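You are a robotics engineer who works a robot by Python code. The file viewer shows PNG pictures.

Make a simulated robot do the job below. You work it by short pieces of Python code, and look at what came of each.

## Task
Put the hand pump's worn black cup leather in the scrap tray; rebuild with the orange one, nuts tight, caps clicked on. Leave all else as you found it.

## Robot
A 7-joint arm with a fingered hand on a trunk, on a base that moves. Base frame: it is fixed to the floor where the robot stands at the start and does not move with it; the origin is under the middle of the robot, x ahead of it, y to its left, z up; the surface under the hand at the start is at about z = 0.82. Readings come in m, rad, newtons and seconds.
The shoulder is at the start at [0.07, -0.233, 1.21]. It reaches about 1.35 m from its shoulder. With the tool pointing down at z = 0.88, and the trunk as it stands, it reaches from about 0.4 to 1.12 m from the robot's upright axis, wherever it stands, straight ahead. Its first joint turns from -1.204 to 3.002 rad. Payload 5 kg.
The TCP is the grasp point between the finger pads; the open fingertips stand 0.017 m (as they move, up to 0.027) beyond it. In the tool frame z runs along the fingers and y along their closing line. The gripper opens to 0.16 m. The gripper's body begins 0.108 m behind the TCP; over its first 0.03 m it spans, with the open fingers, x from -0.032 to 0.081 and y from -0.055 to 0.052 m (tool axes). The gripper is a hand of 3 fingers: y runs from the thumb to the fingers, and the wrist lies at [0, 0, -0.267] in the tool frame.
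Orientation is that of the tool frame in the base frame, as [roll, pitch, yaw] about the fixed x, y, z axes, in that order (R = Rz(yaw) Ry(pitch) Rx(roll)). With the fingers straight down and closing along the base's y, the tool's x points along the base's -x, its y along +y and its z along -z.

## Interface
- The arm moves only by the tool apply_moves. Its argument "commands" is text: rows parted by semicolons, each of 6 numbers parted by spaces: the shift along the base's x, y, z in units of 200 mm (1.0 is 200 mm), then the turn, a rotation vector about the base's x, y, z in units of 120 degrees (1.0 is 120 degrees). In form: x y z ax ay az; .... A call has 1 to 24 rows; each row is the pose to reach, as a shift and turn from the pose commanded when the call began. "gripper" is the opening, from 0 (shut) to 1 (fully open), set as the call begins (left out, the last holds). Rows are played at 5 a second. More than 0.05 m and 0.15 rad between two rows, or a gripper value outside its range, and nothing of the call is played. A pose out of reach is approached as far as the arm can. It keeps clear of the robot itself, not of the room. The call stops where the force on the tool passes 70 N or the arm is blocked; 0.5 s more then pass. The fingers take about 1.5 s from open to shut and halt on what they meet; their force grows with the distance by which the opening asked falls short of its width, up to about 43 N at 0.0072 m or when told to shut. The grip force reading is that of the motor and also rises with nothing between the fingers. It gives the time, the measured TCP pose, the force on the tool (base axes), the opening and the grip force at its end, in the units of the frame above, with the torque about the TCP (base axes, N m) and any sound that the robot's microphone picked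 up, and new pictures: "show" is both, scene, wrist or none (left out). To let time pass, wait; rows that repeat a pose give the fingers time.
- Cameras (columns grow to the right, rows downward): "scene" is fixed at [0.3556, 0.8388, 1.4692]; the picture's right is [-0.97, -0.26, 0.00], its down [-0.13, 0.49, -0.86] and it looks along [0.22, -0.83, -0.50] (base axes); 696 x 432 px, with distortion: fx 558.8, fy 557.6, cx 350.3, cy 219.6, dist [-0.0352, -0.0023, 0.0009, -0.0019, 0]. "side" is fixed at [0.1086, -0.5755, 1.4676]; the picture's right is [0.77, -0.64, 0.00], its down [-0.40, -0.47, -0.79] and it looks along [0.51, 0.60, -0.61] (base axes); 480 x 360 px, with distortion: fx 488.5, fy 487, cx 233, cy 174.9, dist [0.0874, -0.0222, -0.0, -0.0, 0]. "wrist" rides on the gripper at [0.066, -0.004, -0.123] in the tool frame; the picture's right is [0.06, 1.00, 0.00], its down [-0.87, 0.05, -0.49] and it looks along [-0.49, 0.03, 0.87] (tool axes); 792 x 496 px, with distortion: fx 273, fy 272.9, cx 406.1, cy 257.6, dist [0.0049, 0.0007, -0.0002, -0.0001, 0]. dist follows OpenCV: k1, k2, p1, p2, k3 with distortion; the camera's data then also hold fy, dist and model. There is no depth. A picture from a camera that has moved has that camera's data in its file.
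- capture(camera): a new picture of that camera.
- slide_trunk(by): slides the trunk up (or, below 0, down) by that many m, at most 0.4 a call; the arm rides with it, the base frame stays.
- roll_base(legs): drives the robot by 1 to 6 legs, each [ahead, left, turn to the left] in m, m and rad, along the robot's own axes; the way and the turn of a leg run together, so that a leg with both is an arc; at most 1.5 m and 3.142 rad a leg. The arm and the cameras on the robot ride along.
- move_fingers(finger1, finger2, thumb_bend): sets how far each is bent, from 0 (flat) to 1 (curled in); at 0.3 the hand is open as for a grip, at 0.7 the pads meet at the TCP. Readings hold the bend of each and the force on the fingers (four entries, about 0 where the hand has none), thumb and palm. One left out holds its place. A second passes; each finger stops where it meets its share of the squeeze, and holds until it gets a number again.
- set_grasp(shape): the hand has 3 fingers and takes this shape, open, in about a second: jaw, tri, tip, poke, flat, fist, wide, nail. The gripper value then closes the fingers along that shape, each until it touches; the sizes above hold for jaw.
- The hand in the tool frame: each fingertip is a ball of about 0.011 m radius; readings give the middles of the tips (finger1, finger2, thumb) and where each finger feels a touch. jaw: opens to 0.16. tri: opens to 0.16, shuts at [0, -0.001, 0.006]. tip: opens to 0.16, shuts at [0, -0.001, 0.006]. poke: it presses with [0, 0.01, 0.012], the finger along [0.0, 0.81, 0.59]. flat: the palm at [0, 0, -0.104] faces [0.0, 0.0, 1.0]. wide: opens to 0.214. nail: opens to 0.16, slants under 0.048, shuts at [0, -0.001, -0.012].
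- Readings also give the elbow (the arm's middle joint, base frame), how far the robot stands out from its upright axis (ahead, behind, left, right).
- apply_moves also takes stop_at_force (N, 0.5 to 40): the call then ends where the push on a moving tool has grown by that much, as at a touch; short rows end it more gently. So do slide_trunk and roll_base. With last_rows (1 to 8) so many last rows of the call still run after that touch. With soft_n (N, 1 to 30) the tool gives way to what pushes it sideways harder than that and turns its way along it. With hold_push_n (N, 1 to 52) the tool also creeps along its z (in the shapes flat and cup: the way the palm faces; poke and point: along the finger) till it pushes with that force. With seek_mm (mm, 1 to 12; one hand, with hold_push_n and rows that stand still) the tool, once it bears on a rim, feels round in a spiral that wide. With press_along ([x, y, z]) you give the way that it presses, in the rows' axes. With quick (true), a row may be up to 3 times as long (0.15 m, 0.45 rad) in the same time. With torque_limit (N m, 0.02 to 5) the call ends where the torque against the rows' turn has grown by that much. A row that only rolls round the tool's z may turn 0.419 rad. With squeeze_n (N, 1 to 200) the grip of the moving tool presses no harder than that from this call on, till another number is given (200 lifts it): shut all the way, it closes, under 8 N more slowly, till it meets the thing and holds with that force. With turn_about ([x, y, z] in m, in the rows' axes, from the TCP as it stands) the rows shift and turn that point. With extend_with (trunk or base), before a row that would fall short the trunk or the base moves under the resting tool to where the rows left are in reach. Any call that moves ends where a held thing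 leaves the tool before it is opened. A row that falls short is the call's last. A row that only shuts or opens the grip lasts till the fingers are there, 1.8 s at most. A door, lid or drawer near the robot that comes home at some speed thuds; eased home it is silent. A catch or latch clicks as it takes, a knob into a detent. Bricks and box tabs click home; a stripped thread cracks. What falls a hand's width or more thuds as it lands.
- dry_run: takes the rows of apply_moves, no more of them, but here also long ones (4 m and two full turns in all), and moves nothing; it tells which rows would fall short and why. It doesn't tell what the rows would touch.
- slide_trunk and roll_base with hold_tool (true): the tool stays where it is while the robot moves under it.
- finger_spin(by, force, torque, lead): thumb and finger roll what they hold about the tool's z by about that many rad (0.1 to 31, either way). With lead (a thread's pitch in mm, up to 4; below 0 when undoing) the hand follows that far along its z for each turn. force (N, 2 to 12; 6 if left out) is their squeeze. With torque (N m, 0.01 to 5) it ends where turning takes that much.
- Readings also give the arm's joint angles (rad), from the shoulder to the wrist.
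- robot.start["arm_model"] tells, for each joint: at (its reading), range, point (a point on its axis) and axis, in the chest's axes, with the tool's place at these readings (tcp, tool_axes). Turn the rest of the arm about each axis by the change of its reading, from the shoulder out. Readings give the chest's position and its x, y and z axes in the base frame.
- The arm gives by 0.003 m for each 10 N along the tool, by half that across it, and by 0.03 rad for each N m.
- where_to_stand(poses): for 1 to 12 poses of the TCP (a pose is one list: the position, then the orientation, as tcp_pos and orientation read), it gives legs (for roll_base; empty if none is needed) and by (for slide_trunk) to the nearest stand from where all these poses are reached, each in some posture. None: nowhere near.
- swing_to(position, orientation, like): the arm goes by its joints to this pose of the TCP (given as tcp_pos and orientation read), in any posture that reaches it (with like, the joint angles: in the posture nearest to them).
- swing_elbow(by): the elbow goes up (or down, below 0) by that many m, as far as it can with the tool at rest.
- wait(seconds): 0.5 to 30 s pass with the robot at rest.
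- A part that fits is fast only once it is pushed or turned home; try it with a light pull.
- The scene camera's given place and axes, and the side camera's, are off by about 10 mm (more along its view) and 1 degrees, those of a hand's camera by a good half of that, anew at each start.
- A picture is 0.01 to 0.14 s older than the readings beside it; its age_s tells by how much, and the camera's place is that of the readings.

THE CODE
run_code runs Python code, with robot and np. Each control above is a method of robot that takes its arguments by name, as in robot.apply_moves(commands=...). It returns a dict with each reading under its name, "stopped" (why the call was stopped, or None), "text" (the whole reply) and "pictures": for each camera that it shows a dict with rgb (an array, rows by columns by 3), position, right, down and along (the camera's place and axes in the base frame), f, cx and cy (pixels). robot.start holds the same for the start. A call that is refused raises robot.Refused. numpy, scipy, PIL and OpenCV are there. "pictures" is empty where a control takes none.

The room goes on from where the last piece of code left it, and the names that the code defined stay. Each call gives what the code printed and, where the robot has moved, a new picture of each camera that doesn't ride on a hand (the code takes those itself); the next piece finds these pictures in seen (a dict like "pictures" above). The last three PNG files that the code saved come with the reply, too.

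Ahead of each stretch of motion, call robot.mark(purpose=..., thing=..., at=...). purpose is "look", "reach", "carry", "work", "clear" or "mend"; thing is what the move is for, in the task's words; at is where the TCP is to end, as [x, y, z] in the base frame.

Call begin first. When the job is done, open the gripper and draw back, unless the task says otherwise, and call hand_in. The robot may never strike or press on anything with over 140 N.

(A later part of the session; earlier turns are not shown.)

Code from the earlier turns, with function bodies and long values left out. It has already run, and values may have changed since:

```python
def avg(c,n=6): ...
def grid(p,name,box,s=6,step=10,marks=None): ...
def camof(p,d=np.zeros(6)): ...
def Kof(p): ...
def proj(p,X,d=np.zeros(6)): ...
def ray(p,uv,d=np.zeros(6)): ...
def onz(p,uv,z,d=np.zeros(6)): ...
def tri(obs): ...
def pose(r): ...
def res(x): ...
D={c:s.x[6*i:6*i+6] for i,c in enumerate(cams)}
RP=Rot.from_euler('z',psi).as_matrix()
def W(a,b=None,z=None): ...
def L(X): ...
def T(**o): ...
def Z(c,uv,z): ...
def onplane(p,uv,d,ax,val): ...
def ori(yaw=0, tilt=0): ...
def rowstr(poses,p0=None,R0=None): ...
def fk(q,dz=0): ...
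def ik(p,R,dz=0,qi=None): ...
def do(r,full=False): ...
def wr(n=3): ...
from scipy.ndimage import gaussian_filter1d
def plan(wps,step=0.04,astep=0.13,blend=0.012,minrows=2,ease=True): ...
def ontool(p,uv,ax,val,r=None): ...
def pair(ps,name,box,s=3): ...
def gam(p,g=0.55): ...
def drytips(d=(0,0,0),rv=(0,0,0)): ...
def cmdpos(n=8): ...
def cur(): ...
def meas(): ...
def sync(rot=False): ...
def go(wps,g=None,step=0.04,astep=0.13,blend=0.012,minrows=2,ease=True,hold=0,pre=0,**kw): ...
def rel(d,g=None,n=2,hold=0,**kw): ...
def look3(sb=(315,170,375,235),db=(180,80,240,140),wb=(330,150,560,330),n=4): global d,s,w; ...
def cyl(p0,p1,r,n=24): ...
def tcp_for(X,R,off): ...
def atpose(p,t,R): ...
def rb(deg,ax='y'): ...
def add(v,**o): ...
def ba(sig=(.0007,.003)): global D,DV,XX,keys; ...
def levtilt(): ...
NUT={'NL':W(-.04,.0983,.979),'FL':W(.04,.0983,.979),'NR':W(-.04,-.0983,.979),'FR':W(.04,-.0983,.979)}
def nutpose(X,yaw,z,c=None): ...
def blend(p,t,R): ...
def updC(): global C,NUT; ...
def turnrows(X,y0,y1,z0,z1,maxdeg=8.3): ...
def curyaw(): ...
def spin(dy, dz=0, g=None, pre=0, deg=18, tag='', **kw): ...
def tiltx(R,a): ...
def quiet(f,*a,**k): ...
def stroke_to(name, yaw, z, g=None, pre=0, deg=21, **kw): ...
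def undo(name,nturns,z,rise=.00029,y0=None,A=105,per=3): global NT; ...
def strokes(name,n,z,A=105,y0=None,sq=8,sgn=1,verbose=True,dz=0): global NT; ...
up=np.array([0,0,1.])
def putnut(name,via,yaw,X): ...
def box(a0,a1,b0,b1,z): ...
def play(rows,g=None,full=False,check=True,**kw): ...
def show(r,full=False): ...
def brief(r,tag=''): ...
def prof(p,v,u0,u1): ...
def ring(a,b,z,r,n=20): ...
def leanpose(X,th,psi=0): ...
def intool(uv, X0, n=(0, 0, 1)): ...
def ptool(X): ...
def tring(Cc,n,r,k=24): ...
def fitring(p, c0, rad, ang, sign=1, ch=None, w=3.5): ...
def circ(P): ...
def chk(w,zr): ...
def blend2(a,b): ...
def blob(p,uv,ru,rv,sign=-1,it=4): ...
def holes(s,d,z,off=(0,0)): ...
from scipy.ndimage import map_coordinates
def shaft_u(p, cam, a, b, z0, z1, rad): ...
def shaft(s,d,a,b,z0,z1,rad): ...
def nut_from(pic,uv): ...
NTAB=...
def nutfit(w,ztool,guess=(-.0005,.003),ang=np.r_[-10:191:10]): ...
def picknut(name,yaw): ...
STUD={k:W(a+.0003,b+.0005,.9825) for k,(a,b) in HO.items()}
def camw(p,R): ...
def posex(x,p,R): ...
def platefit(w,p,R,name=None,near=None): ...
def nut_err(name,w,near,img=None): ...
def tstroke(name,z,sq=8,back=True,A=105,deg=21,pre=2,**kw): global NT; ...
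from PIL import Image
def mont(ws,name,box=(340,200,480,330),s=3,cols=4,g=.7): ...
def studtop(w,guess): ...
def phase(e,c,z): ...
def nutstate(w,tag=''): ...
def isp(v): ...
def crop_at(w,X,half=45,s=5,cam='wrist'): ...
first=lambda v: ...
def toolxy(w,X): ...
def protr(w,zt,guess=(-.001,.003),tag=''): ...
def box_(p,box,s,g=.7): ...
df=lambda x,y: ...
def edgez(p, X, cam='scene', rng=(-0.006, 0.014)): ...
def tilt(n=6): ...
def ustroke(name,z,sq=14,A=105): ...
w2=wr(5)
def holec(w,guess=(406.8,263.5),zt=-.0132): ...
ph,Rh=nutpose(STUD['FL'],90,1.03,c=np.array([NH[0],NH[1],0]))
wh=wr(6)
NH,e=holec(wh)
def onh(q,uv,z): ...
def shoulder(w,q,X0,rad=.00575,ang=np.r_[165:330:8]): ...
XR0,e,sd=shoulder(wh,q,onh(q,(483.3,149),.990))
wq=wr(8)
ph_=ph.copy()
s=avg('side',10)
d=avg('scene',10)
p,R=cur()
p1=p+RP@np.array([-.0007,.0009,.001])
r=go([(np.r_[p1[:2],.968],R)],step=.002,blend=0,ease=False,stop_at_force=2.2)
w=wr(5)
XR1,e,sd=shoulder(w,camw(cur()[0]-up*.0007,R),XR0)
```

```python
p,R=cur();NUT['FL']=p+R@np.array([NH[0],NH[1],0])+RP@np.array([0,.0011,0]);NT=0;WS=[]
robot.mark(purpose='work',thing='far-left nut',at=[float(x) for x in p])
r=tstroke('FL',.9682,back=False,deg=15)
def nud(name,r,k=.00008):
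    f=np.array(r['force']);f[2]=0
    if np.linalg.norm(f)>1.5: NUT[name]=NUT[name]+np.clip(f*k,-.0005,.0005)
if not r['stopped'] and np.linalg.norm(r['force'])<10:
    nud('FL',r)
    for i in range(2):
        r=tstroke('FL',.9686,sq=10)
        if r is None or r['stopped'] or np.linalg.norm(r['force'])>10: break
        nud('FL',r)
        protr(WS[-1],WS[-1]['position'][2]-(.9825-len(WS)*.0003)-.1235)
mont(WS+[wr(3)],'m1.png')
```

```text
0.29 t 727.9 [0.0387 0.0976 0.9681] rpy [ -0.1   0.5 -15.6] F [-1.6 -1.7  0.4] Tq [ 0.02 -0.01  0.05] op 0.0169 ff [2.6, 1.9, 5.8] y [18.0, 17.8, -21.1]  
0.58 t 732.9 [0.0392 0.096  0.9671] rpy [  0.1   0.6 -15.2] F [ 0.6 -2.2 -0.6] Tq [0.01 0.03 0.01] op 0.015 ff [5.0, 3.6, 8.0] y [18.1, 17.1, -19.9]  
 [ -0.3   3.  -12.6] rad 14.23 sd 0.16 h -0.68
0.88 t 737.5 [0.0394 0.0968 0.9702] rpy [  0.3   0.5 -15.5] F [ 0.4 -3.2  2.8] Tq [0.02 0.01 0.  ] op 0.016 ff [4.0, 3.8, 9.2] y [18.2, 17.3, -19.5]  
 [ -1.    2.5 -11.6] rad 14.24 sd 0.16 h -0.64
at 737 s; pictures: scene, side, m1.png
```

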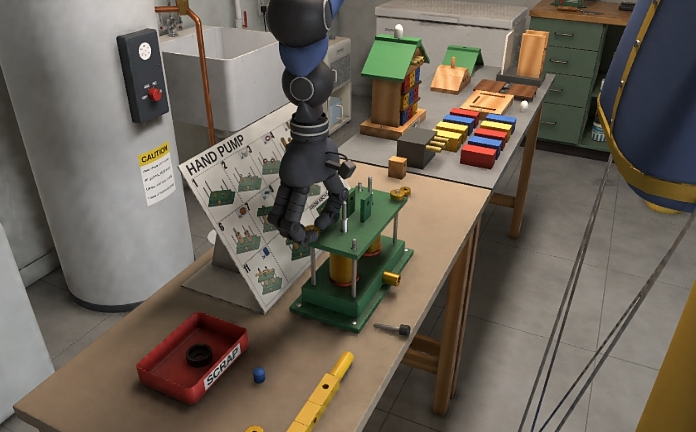

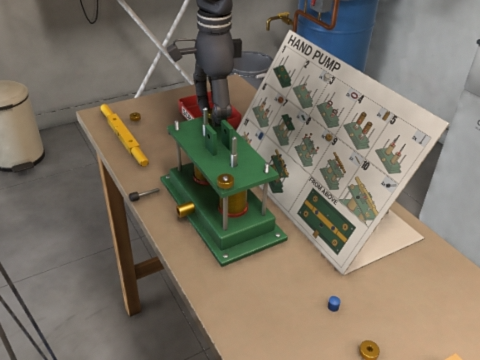

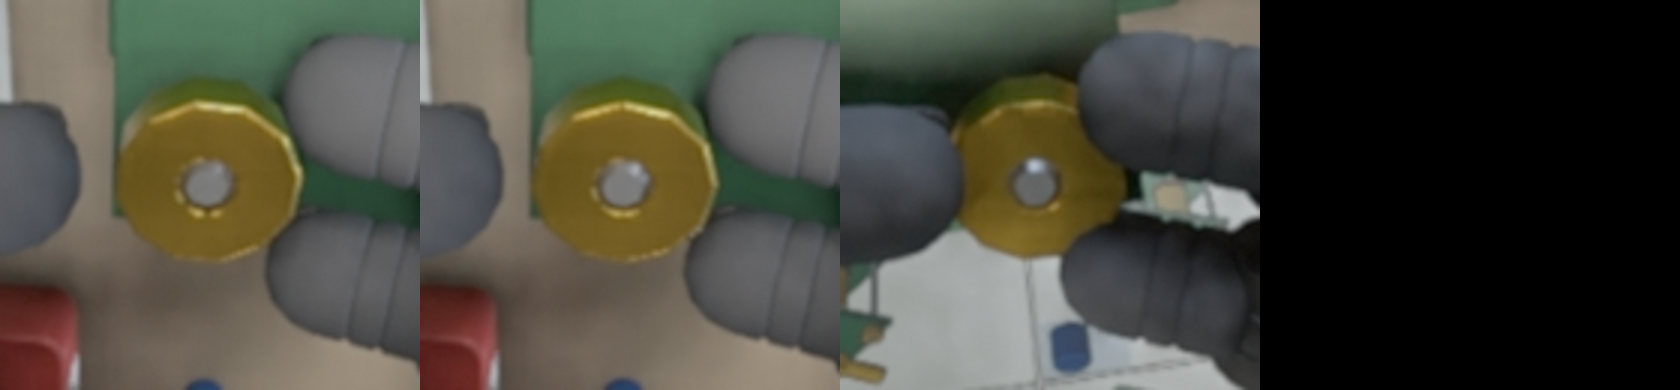

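```python
def run_down(name,n,z=.9686,sq=10,hmax=1.3,**kw):
    for i in range(n):
        r=tstroke(name,z,sq=sq,**kw)
        if r is None or r['stopped'] or np.linalg.norm(r['force'])>10 or r['ft_torque'][2]>.13: break
        nud(name,r)
        try: h=protr(WS[-1],WS[-1]['position'][2]-max(.979,.9825-len(WS)*.00033)-.1235)
        except Exception as ex: print(ex);h=0
        if h>hmax: break
    return r
r=run_down('FL',7)
mont(WS[-7:]+[wr(3)],'m1.png');tilt()
```

```text
1.17 t 742.5 [0.0395 0.0976 0.9692] rpy [  0.3   0.4 -15.2] F [-1.4 -0.7 -0.1] Tq [ 0.03 -0.03  0.01] op 0.0167 ff [4.9, 3.2, 6.4] y [17.4, 17.7, -19.6]  
 [ -1.4   2.2 -11.8] rad 14.16 sd 0.18 h -0.21
1.46 t 747.1 [0.0383 0.0982 0.9688] rpy [  0.1   0.8 -15.2] F [ 1.5 -1.1  0.1] Tq [0.05 0.01 0.04] op 0.0159 ff [4.9, 4.1, 8.2] y [17.8, 18.7, -19.4]  
 [ -1.1   1.8 -11.7] rad 14.13 sd 0.20 h -0.14
1.75 t 751.7 [0.0378 0.0973 0.9681] rpy [  0.3   0.7 -15.2] F [-0.4  1.4  0. ] Tq [-0.    0.01  0.03] op 0.0167 ff [4.3, 4.2, 6.9] y [17.4, 19.4, -19.5]  
 [ -2.    1.8 -11.1] rad 14.18 sd 0.18 h 0.40
2.04 t 756.6 [0.0388 0.0965 0.969 ] rpy [  0.1   0.7 -15.2] F [-1.1  0.5  1.2] Tq [-0.01 -0.    0.07] op 0.015 ff [5.5, 5.3, 8.6] y [17.4, 18.0, -20.5]  
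 [-3.5  1.4 -9.3] rad 14.46 sd 0.16 h 0.39
2.33 t 762.9 [0.0379 0.0973 0.9682] rpy [  0.    0.6 -15.2] F [-2.9  0.3  0.1] Tq [ 0.   -0.02  0.01] op 0.0153 ff [6.7, 4.7, 7.8] y [17.5, 18.4, -20.4]  
 [ -2.7   2.8 -10.1] rad 14.32 sd 0.14 h 0.76
2.62 t 769.0 [0.0385 0.0961 0.9677] rpy [  0.1   0.6 -15.4] F [-0.2  0.2 -0.5] Tq [-0.04 -0.03  0.  ] op 0.0161 ff [7.1, 4.6, 6.5] y [17.1, 19.1, -20.0]  
 [ -1.2   2.1 -11. ] rad 14.10 sd 0.20 h 0.65
2.92 t 774.2 [0.0372 0.0961 0.9692] rpy [  0.1   0.9 -15.4] F [-0.7  2.4  0.8] Tq [-0.07  0.04  0.02] op 0.0175 ff [4.7, 7.2, 5.3] y [18.3, 20.2, -19.8]  
 [-1.5  1.2 -9.9] rad 14.17 sd 0.22 h 1.32
plate edge up by [ 0.3  0.1  1.5  0.3  0.9 -4.1 -2.4]
at 774 s; pictures: scene, side, m1.png
```

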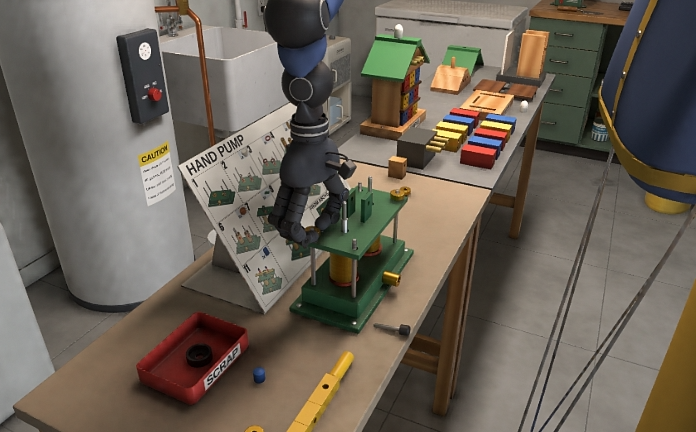

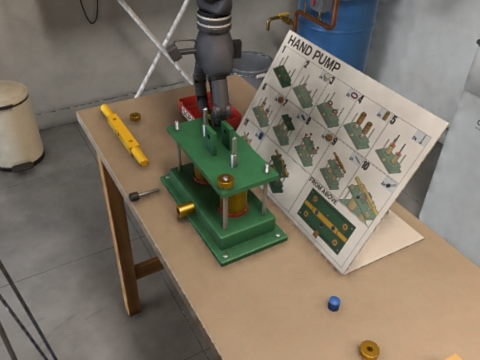

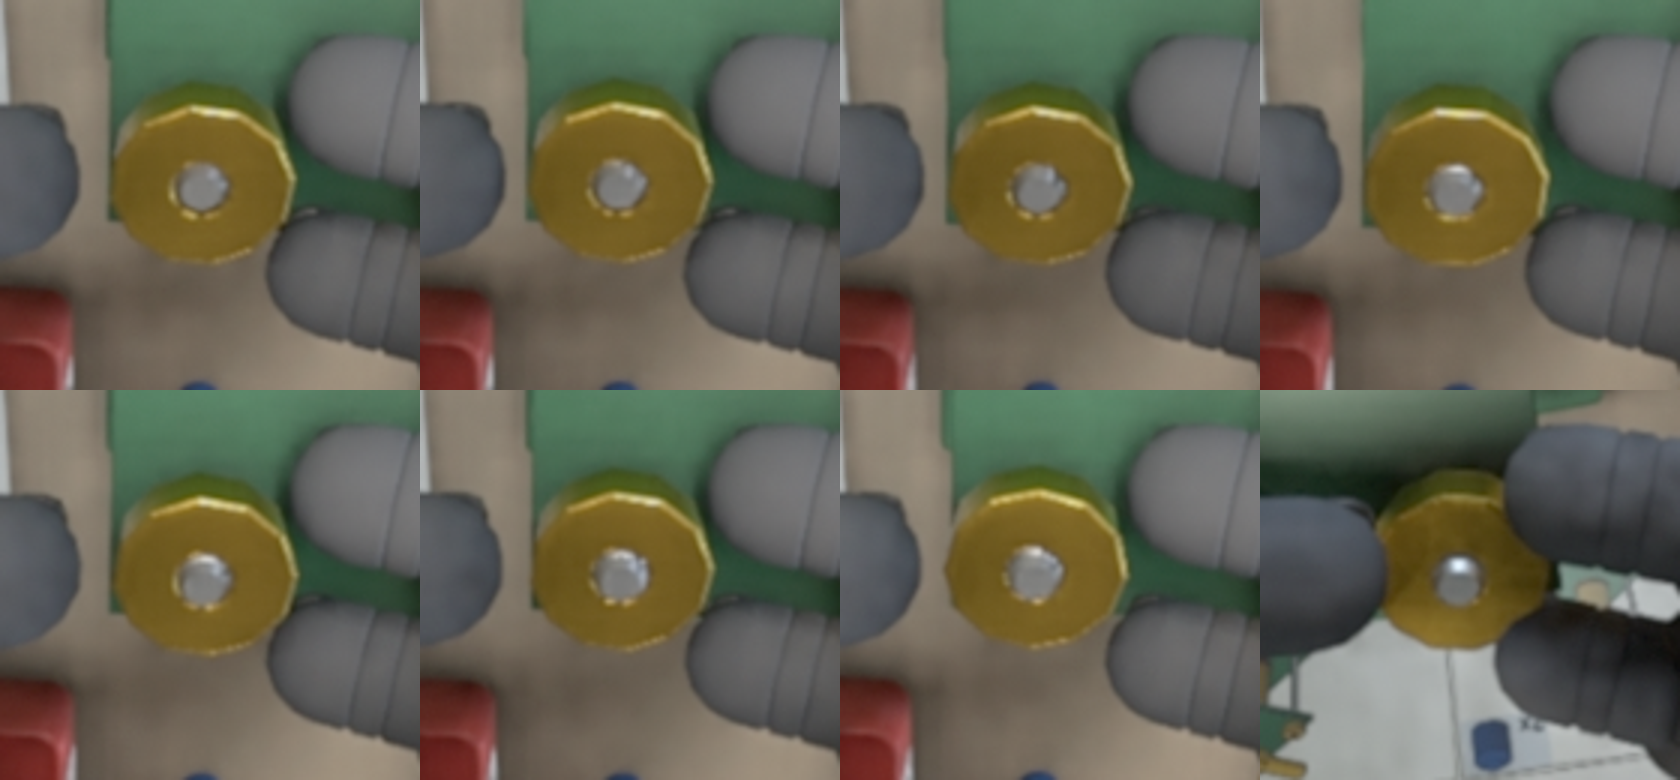

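```python
r=run_down('FL',3,z=.9682,sq=20,hmax=2.4,deg=12,pre=3,torque_limit=.25)
print(r['text'][:700])
mont(WS[-3:]+[wr(3)],'m1.png');tilt()
```

```text
3.21 t 780.3 [0.0376 0.0971 0.9675] rpy [ -0.1   0.7 -15. ] F [1.4 1.5 0.9] Tq [-0.13 -0.    0.04] op 0.0157 ff [13.9, 10.1, 12.7] y [16.5, 18.2, -19.6]  
 [-1.7  1.8 -8.6] rad 14.20 sd 0.20 h 1.84
3.49 t 786.4 [0.0364 0.0975 0.9694] rpy [  0.3   0.7 -12.1] F [-5.9 -0.9  1.5] Tq [ 0.04 -0.02  0.02] op 0.0164 ff [14.8, 13.0, 15.7] y [16.3, 20.7, -20.6] stopped in row 12: the torque grew by the amount asked; the commanded pose is now the measured one 
t: 786.4
tcp_pos: [0.6114, 0.078, 0.9694]
orientation: [3.137, -0.013, 2.742]
force: [-6.0, 0.2, 1.5]
ft_torque: [0.03, -0.03, 0.02]
opening: 0.0164
finger_force: 20.3
shape: nail
bend: [0.72, 0.7, 0.57]
finger forces: [14.8, 13.0, 0.0, 0.0, 15.7, 0.0]
fingertips: [[0.0158, 0.0163, -0.0117], [-0.015, 0.0207, -0.0106], [-0.0003, -0.0206, -0.0138]]
touch: [[0.0086, 0.009, -0.0036], [-0.0095, 0.0138, -0.0041], [0.0002, -0.0105, -0.0086]]
joint angles: [1.569, 0.223, -1.92, 1.885, -1.232, -0.103, 2.044]
elbow: [0.6252, -0.326, 1.4756]
joints allow a turn about the tool's z of: [1.047, -5.236]
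trunk travel left (down, up): [-0.878, 0.062]
robot x, y, heading: [-0.0027, 0.0017, -0.003]
stands out:
plate edge up by [ 0.1  0.   1.5  0.1  0.9 -4.8 -2.3]
at 786 s; pictures: scene, side, m1.png
```

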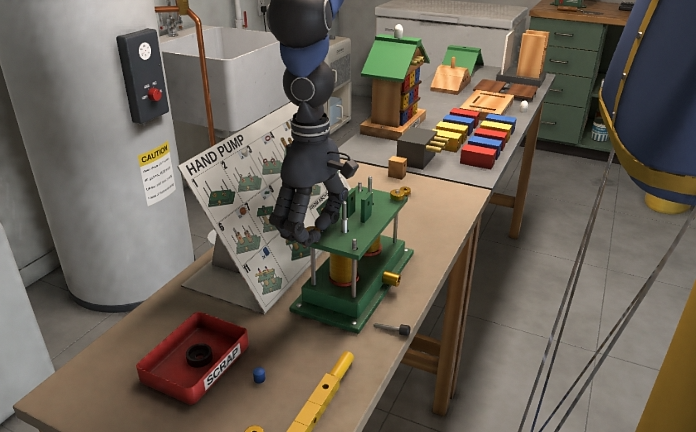

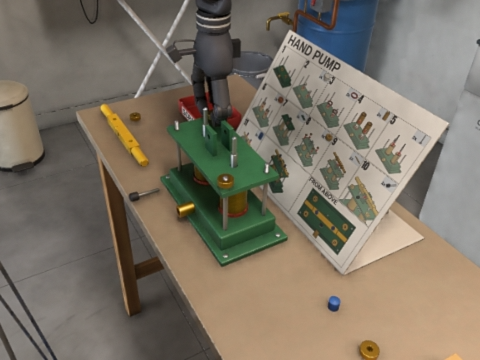

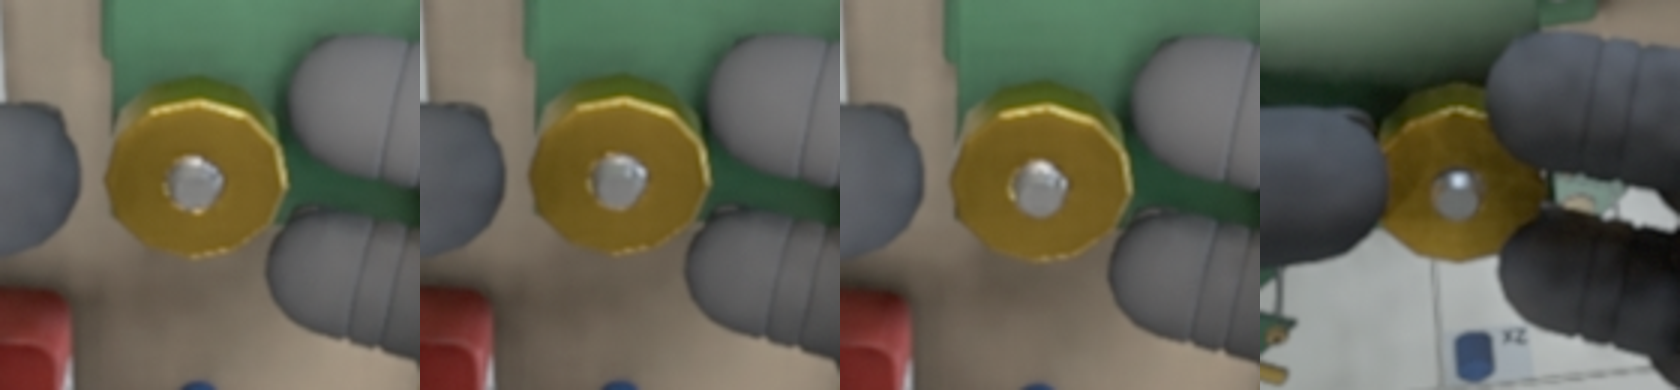

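```python
def tighten(name,yaw,z=.9682,sq=26,lim=.35,A=44,deg=4):
    r=stroke_to(name,yaw,z,g=.029,pre=1);brief(r,'back');w0=wr(5);nutstate(w0);protr(w0,w0['position'][2]-.979-.1235)
    r=stroke_to(name,yaw-A,z,g=.010,pre=4,squeeze_n=sq,deg=deg,torque_limit=lim);brief(r,'tight');w1=wr(5)
    return r,w0,w1
nud('FL',r)
r,wa,wb=tighten('FL',40)
mont([wa,wb],'m1.png',cols=2,s=5);tilt()
```

```text
back t 788.8 [0.0406 0.098  0.9684] rpy [ 0.4  0.8 40.4] F [-0.5  0.2 -0.4] Tq [-0.01  0.01 -0.03] op 0.0279 ff [0.1, 0.0, 0.1] y [24.6, 26.0, -25.4]  
 [ -0.27   0.32 -11.  ] 13.97 low-ctr 10.52 area 248 phase -12.7 amp 0.17
 [-1.1  0.2 -9.7] rad 14.06 sd 0.18 h 2.82
tight t 791.1 [0.0407 0.0979 0.9692] rpy [ 0.4  0.6 34.6] F [0.2 0.9 0.3] Tq [0.01 0.07 0.11] op 0.0144 ff [15.4, 15.3, 22.7] y [17.4, 18.8, -20.5] stopped in row 7: the torque grew by the amount asked; the commanded pose is now the measured one 
plate edge up by [ 0.   0.1  1.5  0.1  0.9 -4.5 -4.1]
at 791 s; pictures: scene, side, m1.png
```

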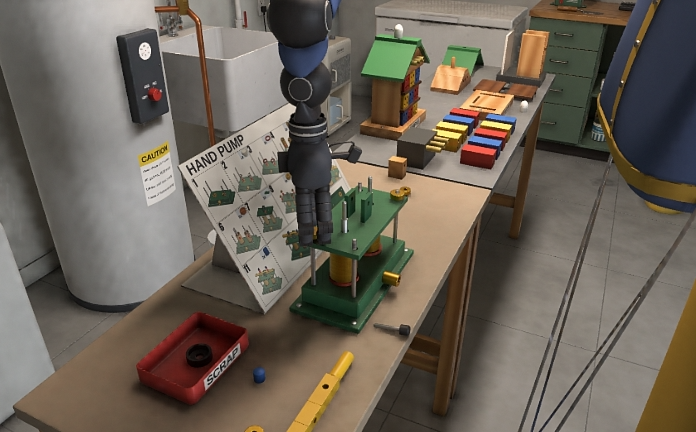

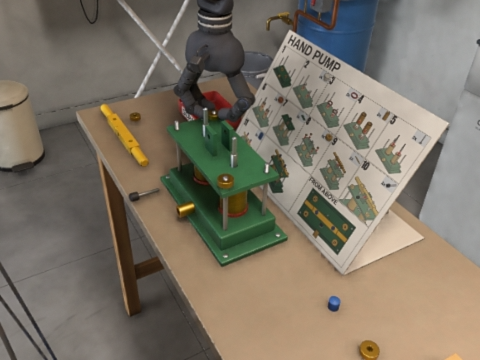

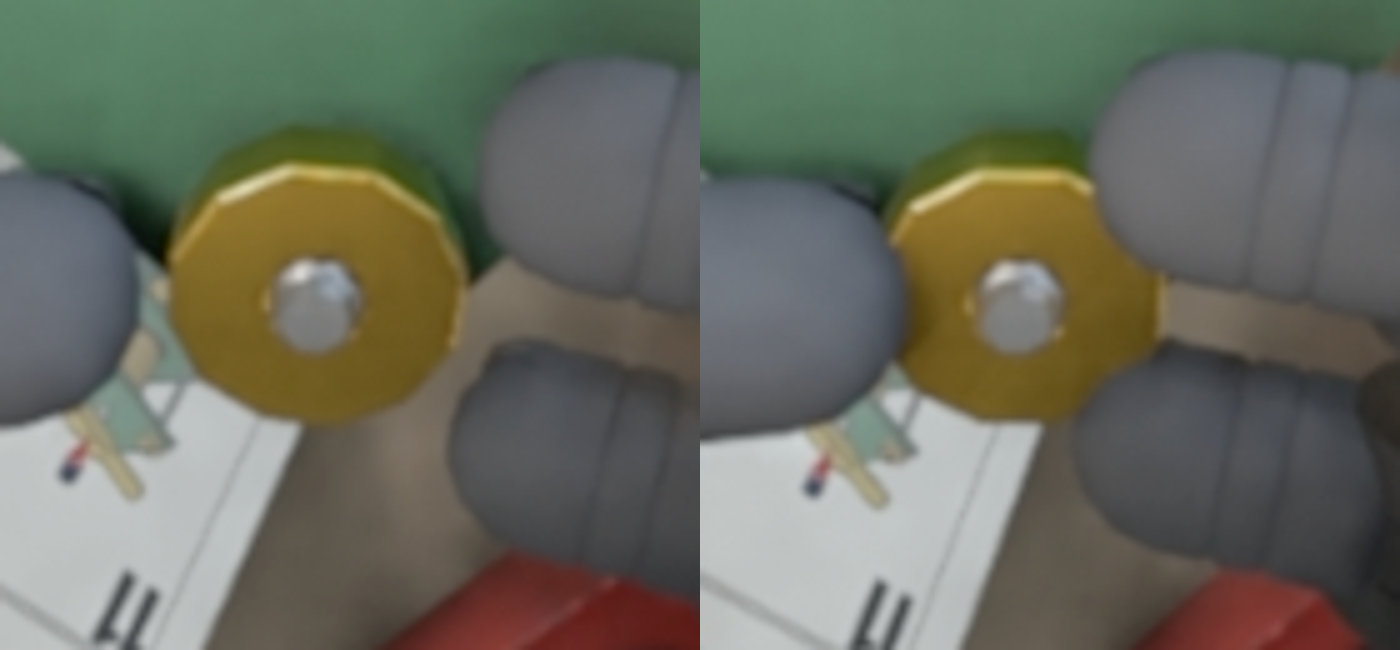

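```python
p,R=cur()
robot.mark(purpose='clear',thing='far-left nut',at=[float(x) for x in p+up*.08])
r=go([(p+up*.03,R)],g=.031,pre=2,step=.02,ease=False);brief(r)
pe,Re=nutpose(NTAB['FR'],90,.8196)
robot.mark(purpose='reach',thing='far-right nut',at=[float(x) for x in pe])
r=go([(p+up*.085,ori(40)),(W(.03,-.12,1.055),ori(70)),(W(.04,-.35,.94),ori(88)),(pe+up*.06,Re),(pe+up*.03,Re)],blend=.02);brief(r)
w=wr(4);grid(gam(w,.7),'w.png',(250,130,560,380),3,step=50)
print(nutfit(w,cur()[0][2]-.8318)[:3]);tilt()
```

```text
t 793.2 [0.0387 0.0978 0.9996] rpy [ 0.5  0.6 34.4] F [ 0.6 -0.1 -0.8] Tq [0.   0.03 0.01] op 0.0285 ff [0.1, 0.1, 0.0] y [25.2, 26.7, -28.2]  
 t 797.3 [ 0.0461 -0.3848  0.8495] rpy [ 0.3  0.7 89.3] F [-0.6  0.3 -0.5] Tq [-0.01  0.02  0.01] op 0.0287 ff [0.0, 0.0, 0.0] y [25.2, 26.7, -28.2]  
(array([-0.0013,  0.0029,  0.0178]), np.float64(0.013910850528484883), np.float64(0.00017473908416966943))
plate edge up by [ 0.3  0.1  1.5  0.2  1.  -4.3 -2.7]
at 797 s; pictures: scene, side, w.png
```

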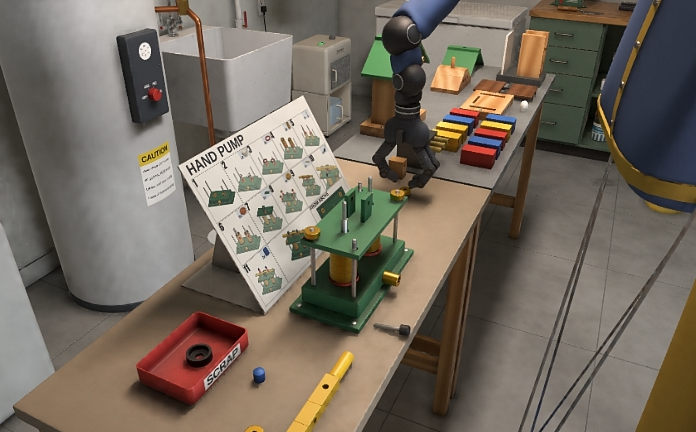

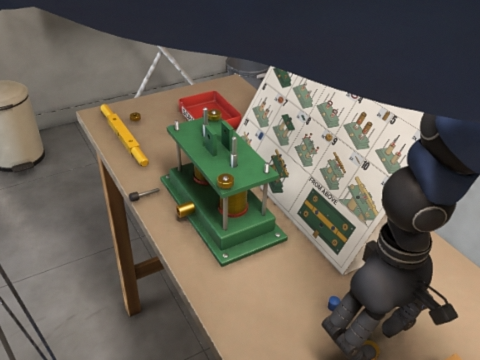

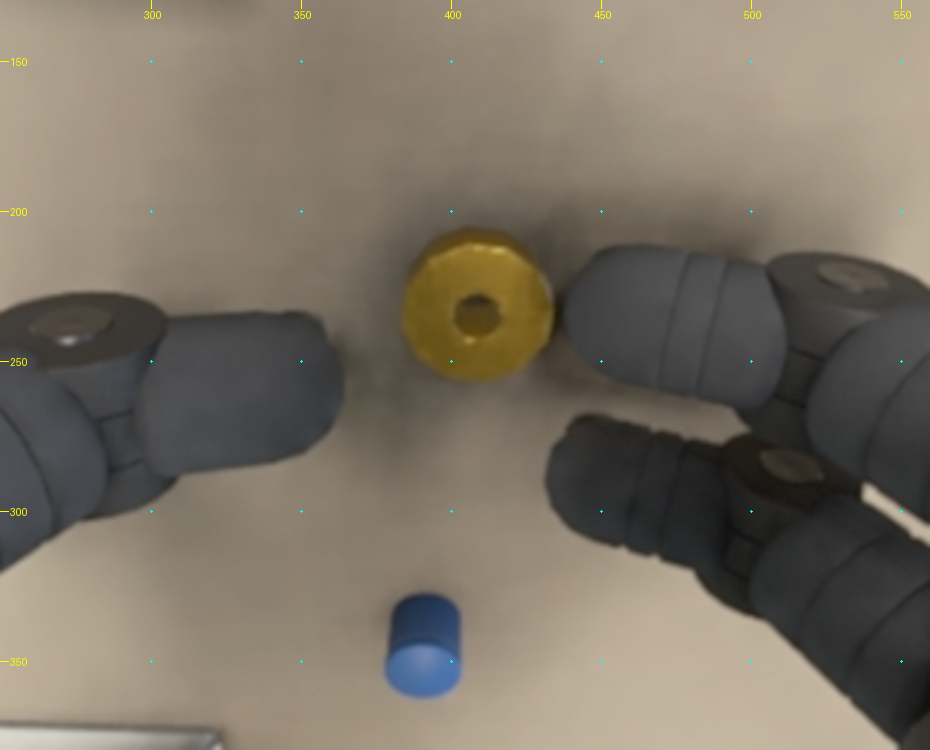

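```python
w0,w1=picknut('FR',90)
robot.mark(purpose='carry',thing='far-right nut',at=[float(x) for x in nutpose(STUD['FR'],193,.969)[0]])
r=rel([0,0,.016],n=2);brief(r)
w2=wr(5);mont([w0,w1,w2],'m1.png',cols=3,s=4);NH,e=holec(w2)
```

```text
nut in tool [-0.0013  0.0029  0.0178] 0.0139 0.00016
 t 798.6 [ 0.0476 -0.3847  0.825 ] rpy [ 0.2  0.5 89.5] F [ 0.3  0.6 -0.5] Tq [ 0.01  0.03 -0.02] op 0.0287 ff [0.0, 0.0, 0.1] y [25.2, 26.7, -28.2]  
    stopped in row 3: the force on the tool changed by as much as was asked; the commanded pose now lies on the row's line, as far along as the tool got
    cmd [ 0.0477 -0.384   0.8197]
 t 799.9 [ 0.0475 -0.3843  0.8197] rpy [ 0.2  0.4 89.5] F [-1.   0.1 -0.2] Tq [-0.01 -0.01  0.01] op 0.0306 ff [0.1, 0.1, 0.0] y [25.2, 26.5, -26.7] stopped in row 3: the force on the tool changed by as much as was asked; the commanded pose now lies on the row's line, as far along as the tool got 
    mean force: [0.02, -0.15, 0.17]
    touch: [[0.0089, 0.0121, -0.0121], [-0.0094, 0.0114, -0.0126], [0.0002, -0.0104, -0.0142]]
 t 801.6 [ 0.0474 -0.3842  0.8195] rpy [ 0.2  0.5 89.5] F [ 0.2  0.7 -0.4] Tq [-0.01  0.02  0.01] op 0.0178 ff [2.1, 1.5, 3.9] y [19.1, 17.9, -20.3]  
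    touch: [[0.0096, 0.0127, -0.0122], [-0.0083, 0.0111, -0.0111], [0.0004, -0.0094, -0.0124]]
 t 802.4 [ 0.0463 -0.3846  0.836 ] rpy [ 0.2  0.4 89.5] F [ 0.4 -0.   0.1] Tq [-0.04  0.02  0.  ] op 0.0162 ff [1.9, 1.7, 3.5] y [19.1, 18.2, -20.1]  
hole px [406.69 262.88] tool [ -0.75   1.95 -13.2 ] rad 4.00 sd 0.52
at 802 s; pictures: scene, side, m1.png
```

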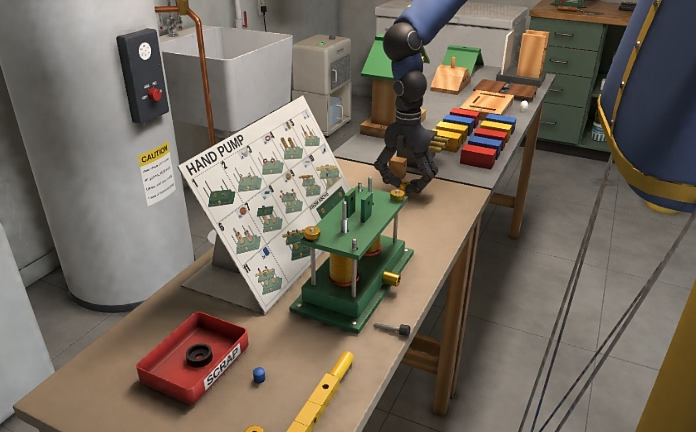

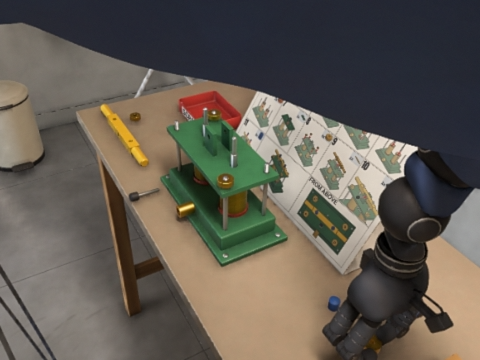

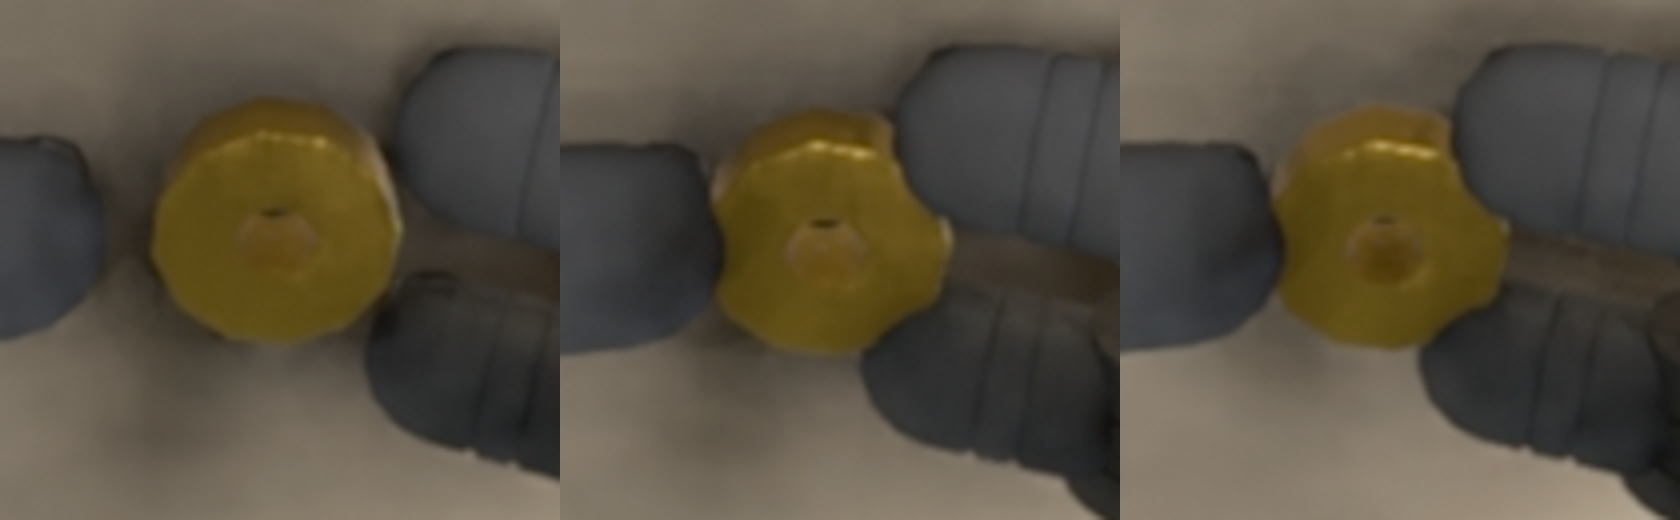

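```python
ph,Rh=nutpose(STUD['FR'],193,1.026,c=np.array([NH[0],NH[1],0]))
p,R=cur()
r=go([(p+up*.06,ori(96)),(W(.042,-.30,.99),ori(135)),(W(.04,-.18,1.035),ori(178)),(ph,Rh)],blend=.03);brief(r)
wh=wr(6);p,R=cur();pf,Rf=platefit(wh,p,R,'m1.png',near=-.114)
NH,e=holec(wh,zt=-.0125)
M=ptool(tring(np.array([NH[0],NH[1],p[2]-.9825]),[0,0,1],.004))
grid(gam(wh,.9),'w.png',(385,192,430,237),18,step=5,marks=M)
```

```text
touch: [[0.0092, 0.013, -0.0113], [-0.0096, 0.0112, -0.0117], [0.0005, -0.01, -0.0132]]
 t 806.4 [ 0.0415 -0.0965  1.0249] rpy [   0.3    0.6 -167.6] F [ 0.6 -0.2 -1. ] Tq [ 0.01 -0.01  0.02] op 0.0157 ff [2.4, 2.1, 4.3] y [19.1, 18.2, -20.1]  
platefit [-3.3  -1.46  2.98 -0.77] n 19 rms 0.22 sd [4.39 0.93 5.18 0.13]
hole px [406.09 263.  ] tool [ -1.26   1.7  -12.5 ] rad 4.15 sd 0.23
at 806 s; pictures: scene, side, m1.png, w.png
```

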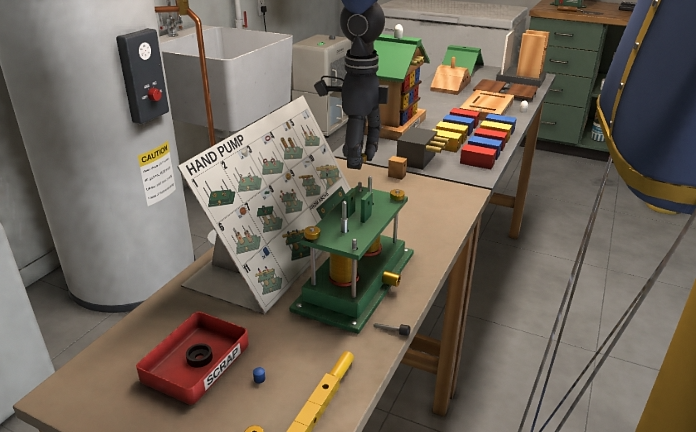

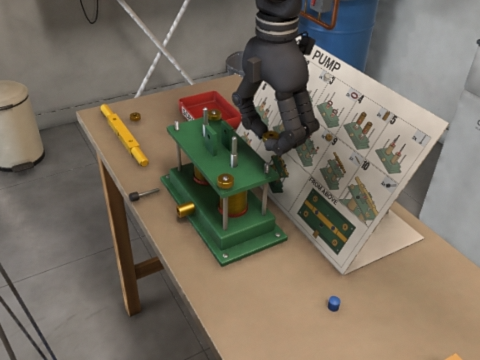

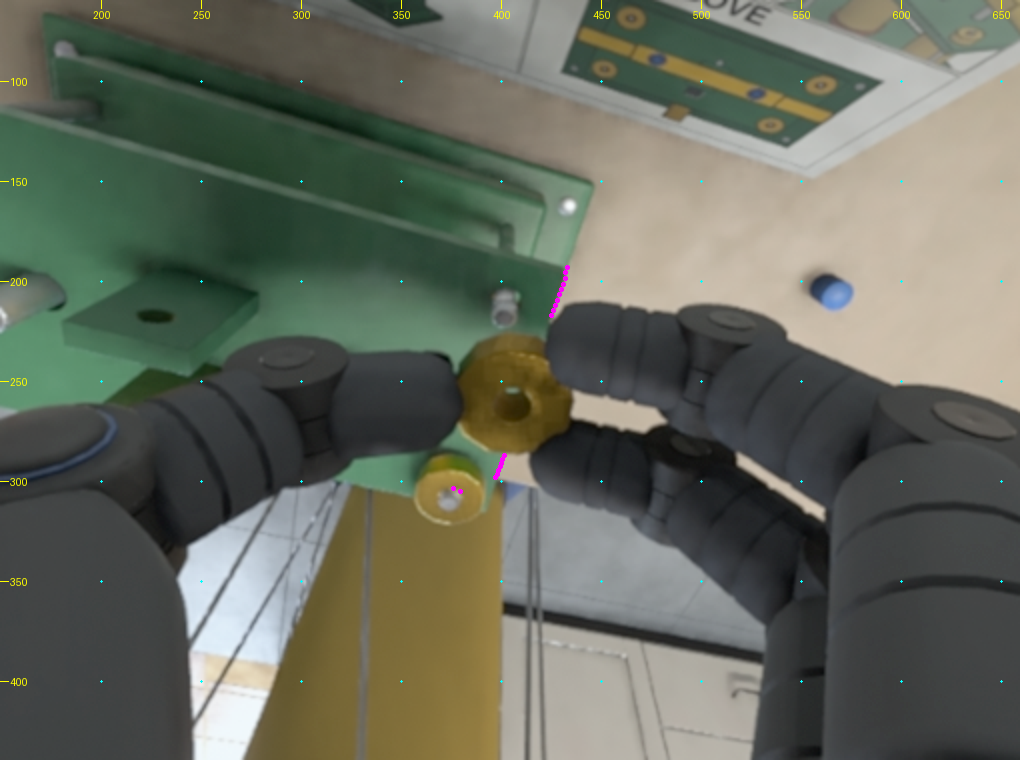

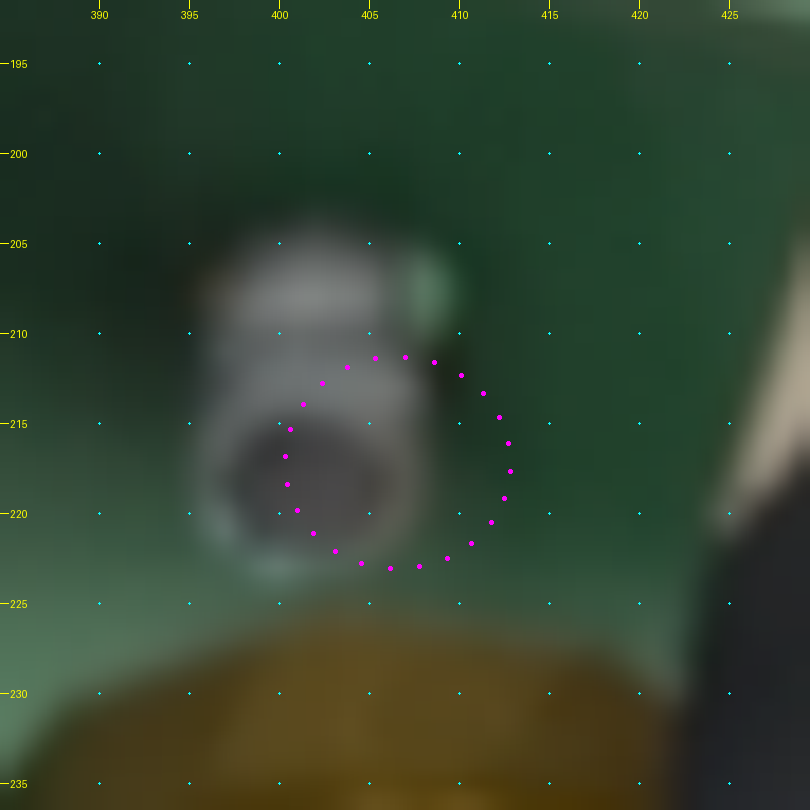

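```python
grid(gam(wh,.6),'w.png',(340,165,450,225),10,step=10)
grid(gam(wh,.8),'m1.png',(350,285,400,330),16,step=5)
for dz in (0,-.001,-.002):
    q=camw(p+up*dz,R);XS=onh(q,(401.5,218.3),.9825);XN=p+R@np.array([NH[0],NH[1],0])
    print(dz,'stud',L(XS),'nut',L(XN),'NR',L(onh(q,(373.7,309.5),.9825)),'corner',L(onh(q,(433.3,192.5),.967)))
```

```text
0 stud [ 0.0381 -0.0948  0.9825] nut [ 0.0397 -0.0977  1.026 ] NR [-0.0411 -0.0953  0.9825] corner [ 0.0558 -0.1113  0.967 ]
-0.001 stud [ 0.0385 -0.0947  0.9825] nut [ 0.0397 -0.0977  1.026 ] NR [-0.0402 -0.0952  0.9825] corner [ 0.056  -0.1111  0.967 ]
-0.002 stud [ 0.0389 -0.0946  0.9825] nut [ 0.0397 -0.0977  1.026 ] NR [-0.0393 -0.0951  0.9825] corner [ 0.0563 -0.111   0.967 ]
at 806 s; pictures: w.png, m1.png
```

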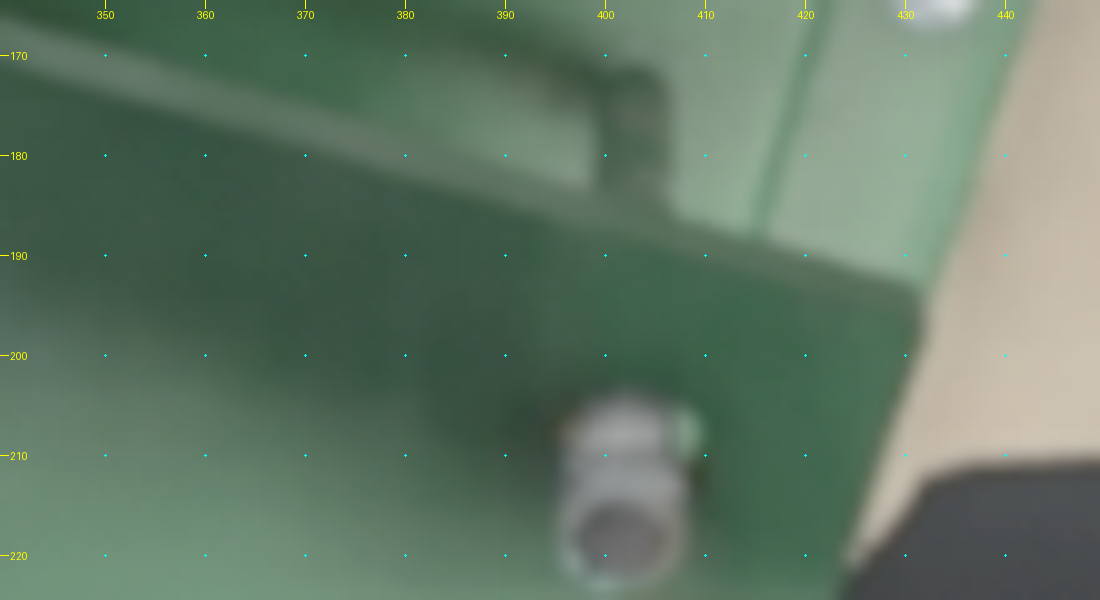

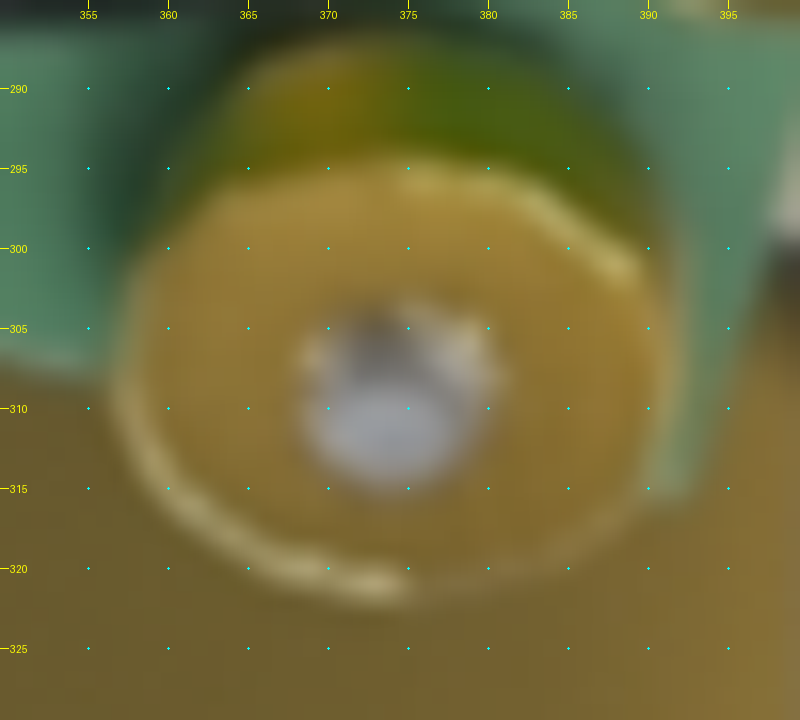

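```python
def edge_ab(w,q,axis,val,others,z=.967,sign=1,ch=(1,1,1),wd=.003):
    # position along 'axis' (0=a,1=b) of an edge in the plane z; sign: brightness change toward +axis
    im=w['rgb'].astype(float)@np.array(ch,float);t=np.arange(-wd-.001,wd+.001,.00005);out=[];E=[]
    for o in others:
        X=np.array([W(val+x,o,z) if axis==0 else W(o,val+x,z) for x in t]);uv=proj(q,X,D['wrist'])
        v=gaussian_filter1d(map_coordinates(im,[uv[:,1],uv[:,0]],order=1),6);g=np.gradient(v)*sign;j=np.argmax(g[20:-20])+20
        out.append(val+t[j]);E.append(uv[j])
    return np.median(out),np.std(out),np.array(E)
q=camw(p-up*.0015,R);XS=onh(q,(401.5,218.3),.9825);XN=p+R@np.array([NH[0],NH[1],0])
ea,sa_,E1=edge_ab(wh,q,0,.053,np.arange(-.09,-.04,.003),sign=1,ch=(1,0,0),wd=.002);eb,sb_,E2=edge_ab(wh,q,1,-.112,np.arange(.035,.051,.002),sign=-1)
print('edges',ea,sa_,eb,sb_,'stud-edges',L(XS)[0]-ea,L(XS)[1]-eb);SE=(RP.T@(XS-W(ea,eb,0)))[:2]
dxy=XS-XN;dxy[2]=0
r=go([(p+dxy-up*.015,R),(np.r_[(p+dxy)[:2],.9865],R)],step=.02,blend=0);brief(r)
w=wr(6);p2,R2=cur();q2=camw(p2-up*.001,R2)
ea2,sa_,E3=edge_ab(w,q2,0,ea,np.arange(-.09,-.04,.003),sign=1,ch=(1,0,0),wd=.002);eb2,sb_,E4=edge_ab(w,q2,1,eb,np.arange(.044,.053,.001),sign=-1)
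NH,e=holec(w,zt=-.0125);XN=p2+R2@np.array([NH[0],NH[1],0])
print('edges',ea2,sa_,eb2,sb_,'to go',(SE-(RP.T@(XN-W(ea2,eb2,0)))[:2])*1e3)
grid(gam(w,.6),'w.png',(300,150,480,340),6,step=20,marks=np.r_[E3,E4])
```

```text
edges 0.05260000000000001 0.0006251505009107243 -0.11165000000000003 0.00019990231989649074 stud-edges -0.013872041348785287 0.017037873275179055
    touch: [[0.0089, 0.0129, -0.0109], [-0.0095, 0.0112, -0.0125], [-0.0008, -0.0099, -0.0129]]
 t 807.6 [ 0.0386 -0.0926  0.9876] rpy [   0.1    0.6 -167.6] F [-0.3 -1.1 -1. ] Tq [-0.02  0.02  0.03] op 0.0157 ff [2.4, 2.1, 4.2] y [19.1, 18.2, -20.1]  
hole px [406.46 262.01] tool [ -0.71   1.83 -12.5 ] rad 4.30 sd 0.61
edges 0.05395000000000002 0.00016668973312123313 -0.11285000000000005 0.002199256327730276 to go [ 0.7866 -1.1899]
at 808 s; pictures: scene, side, w.png
```

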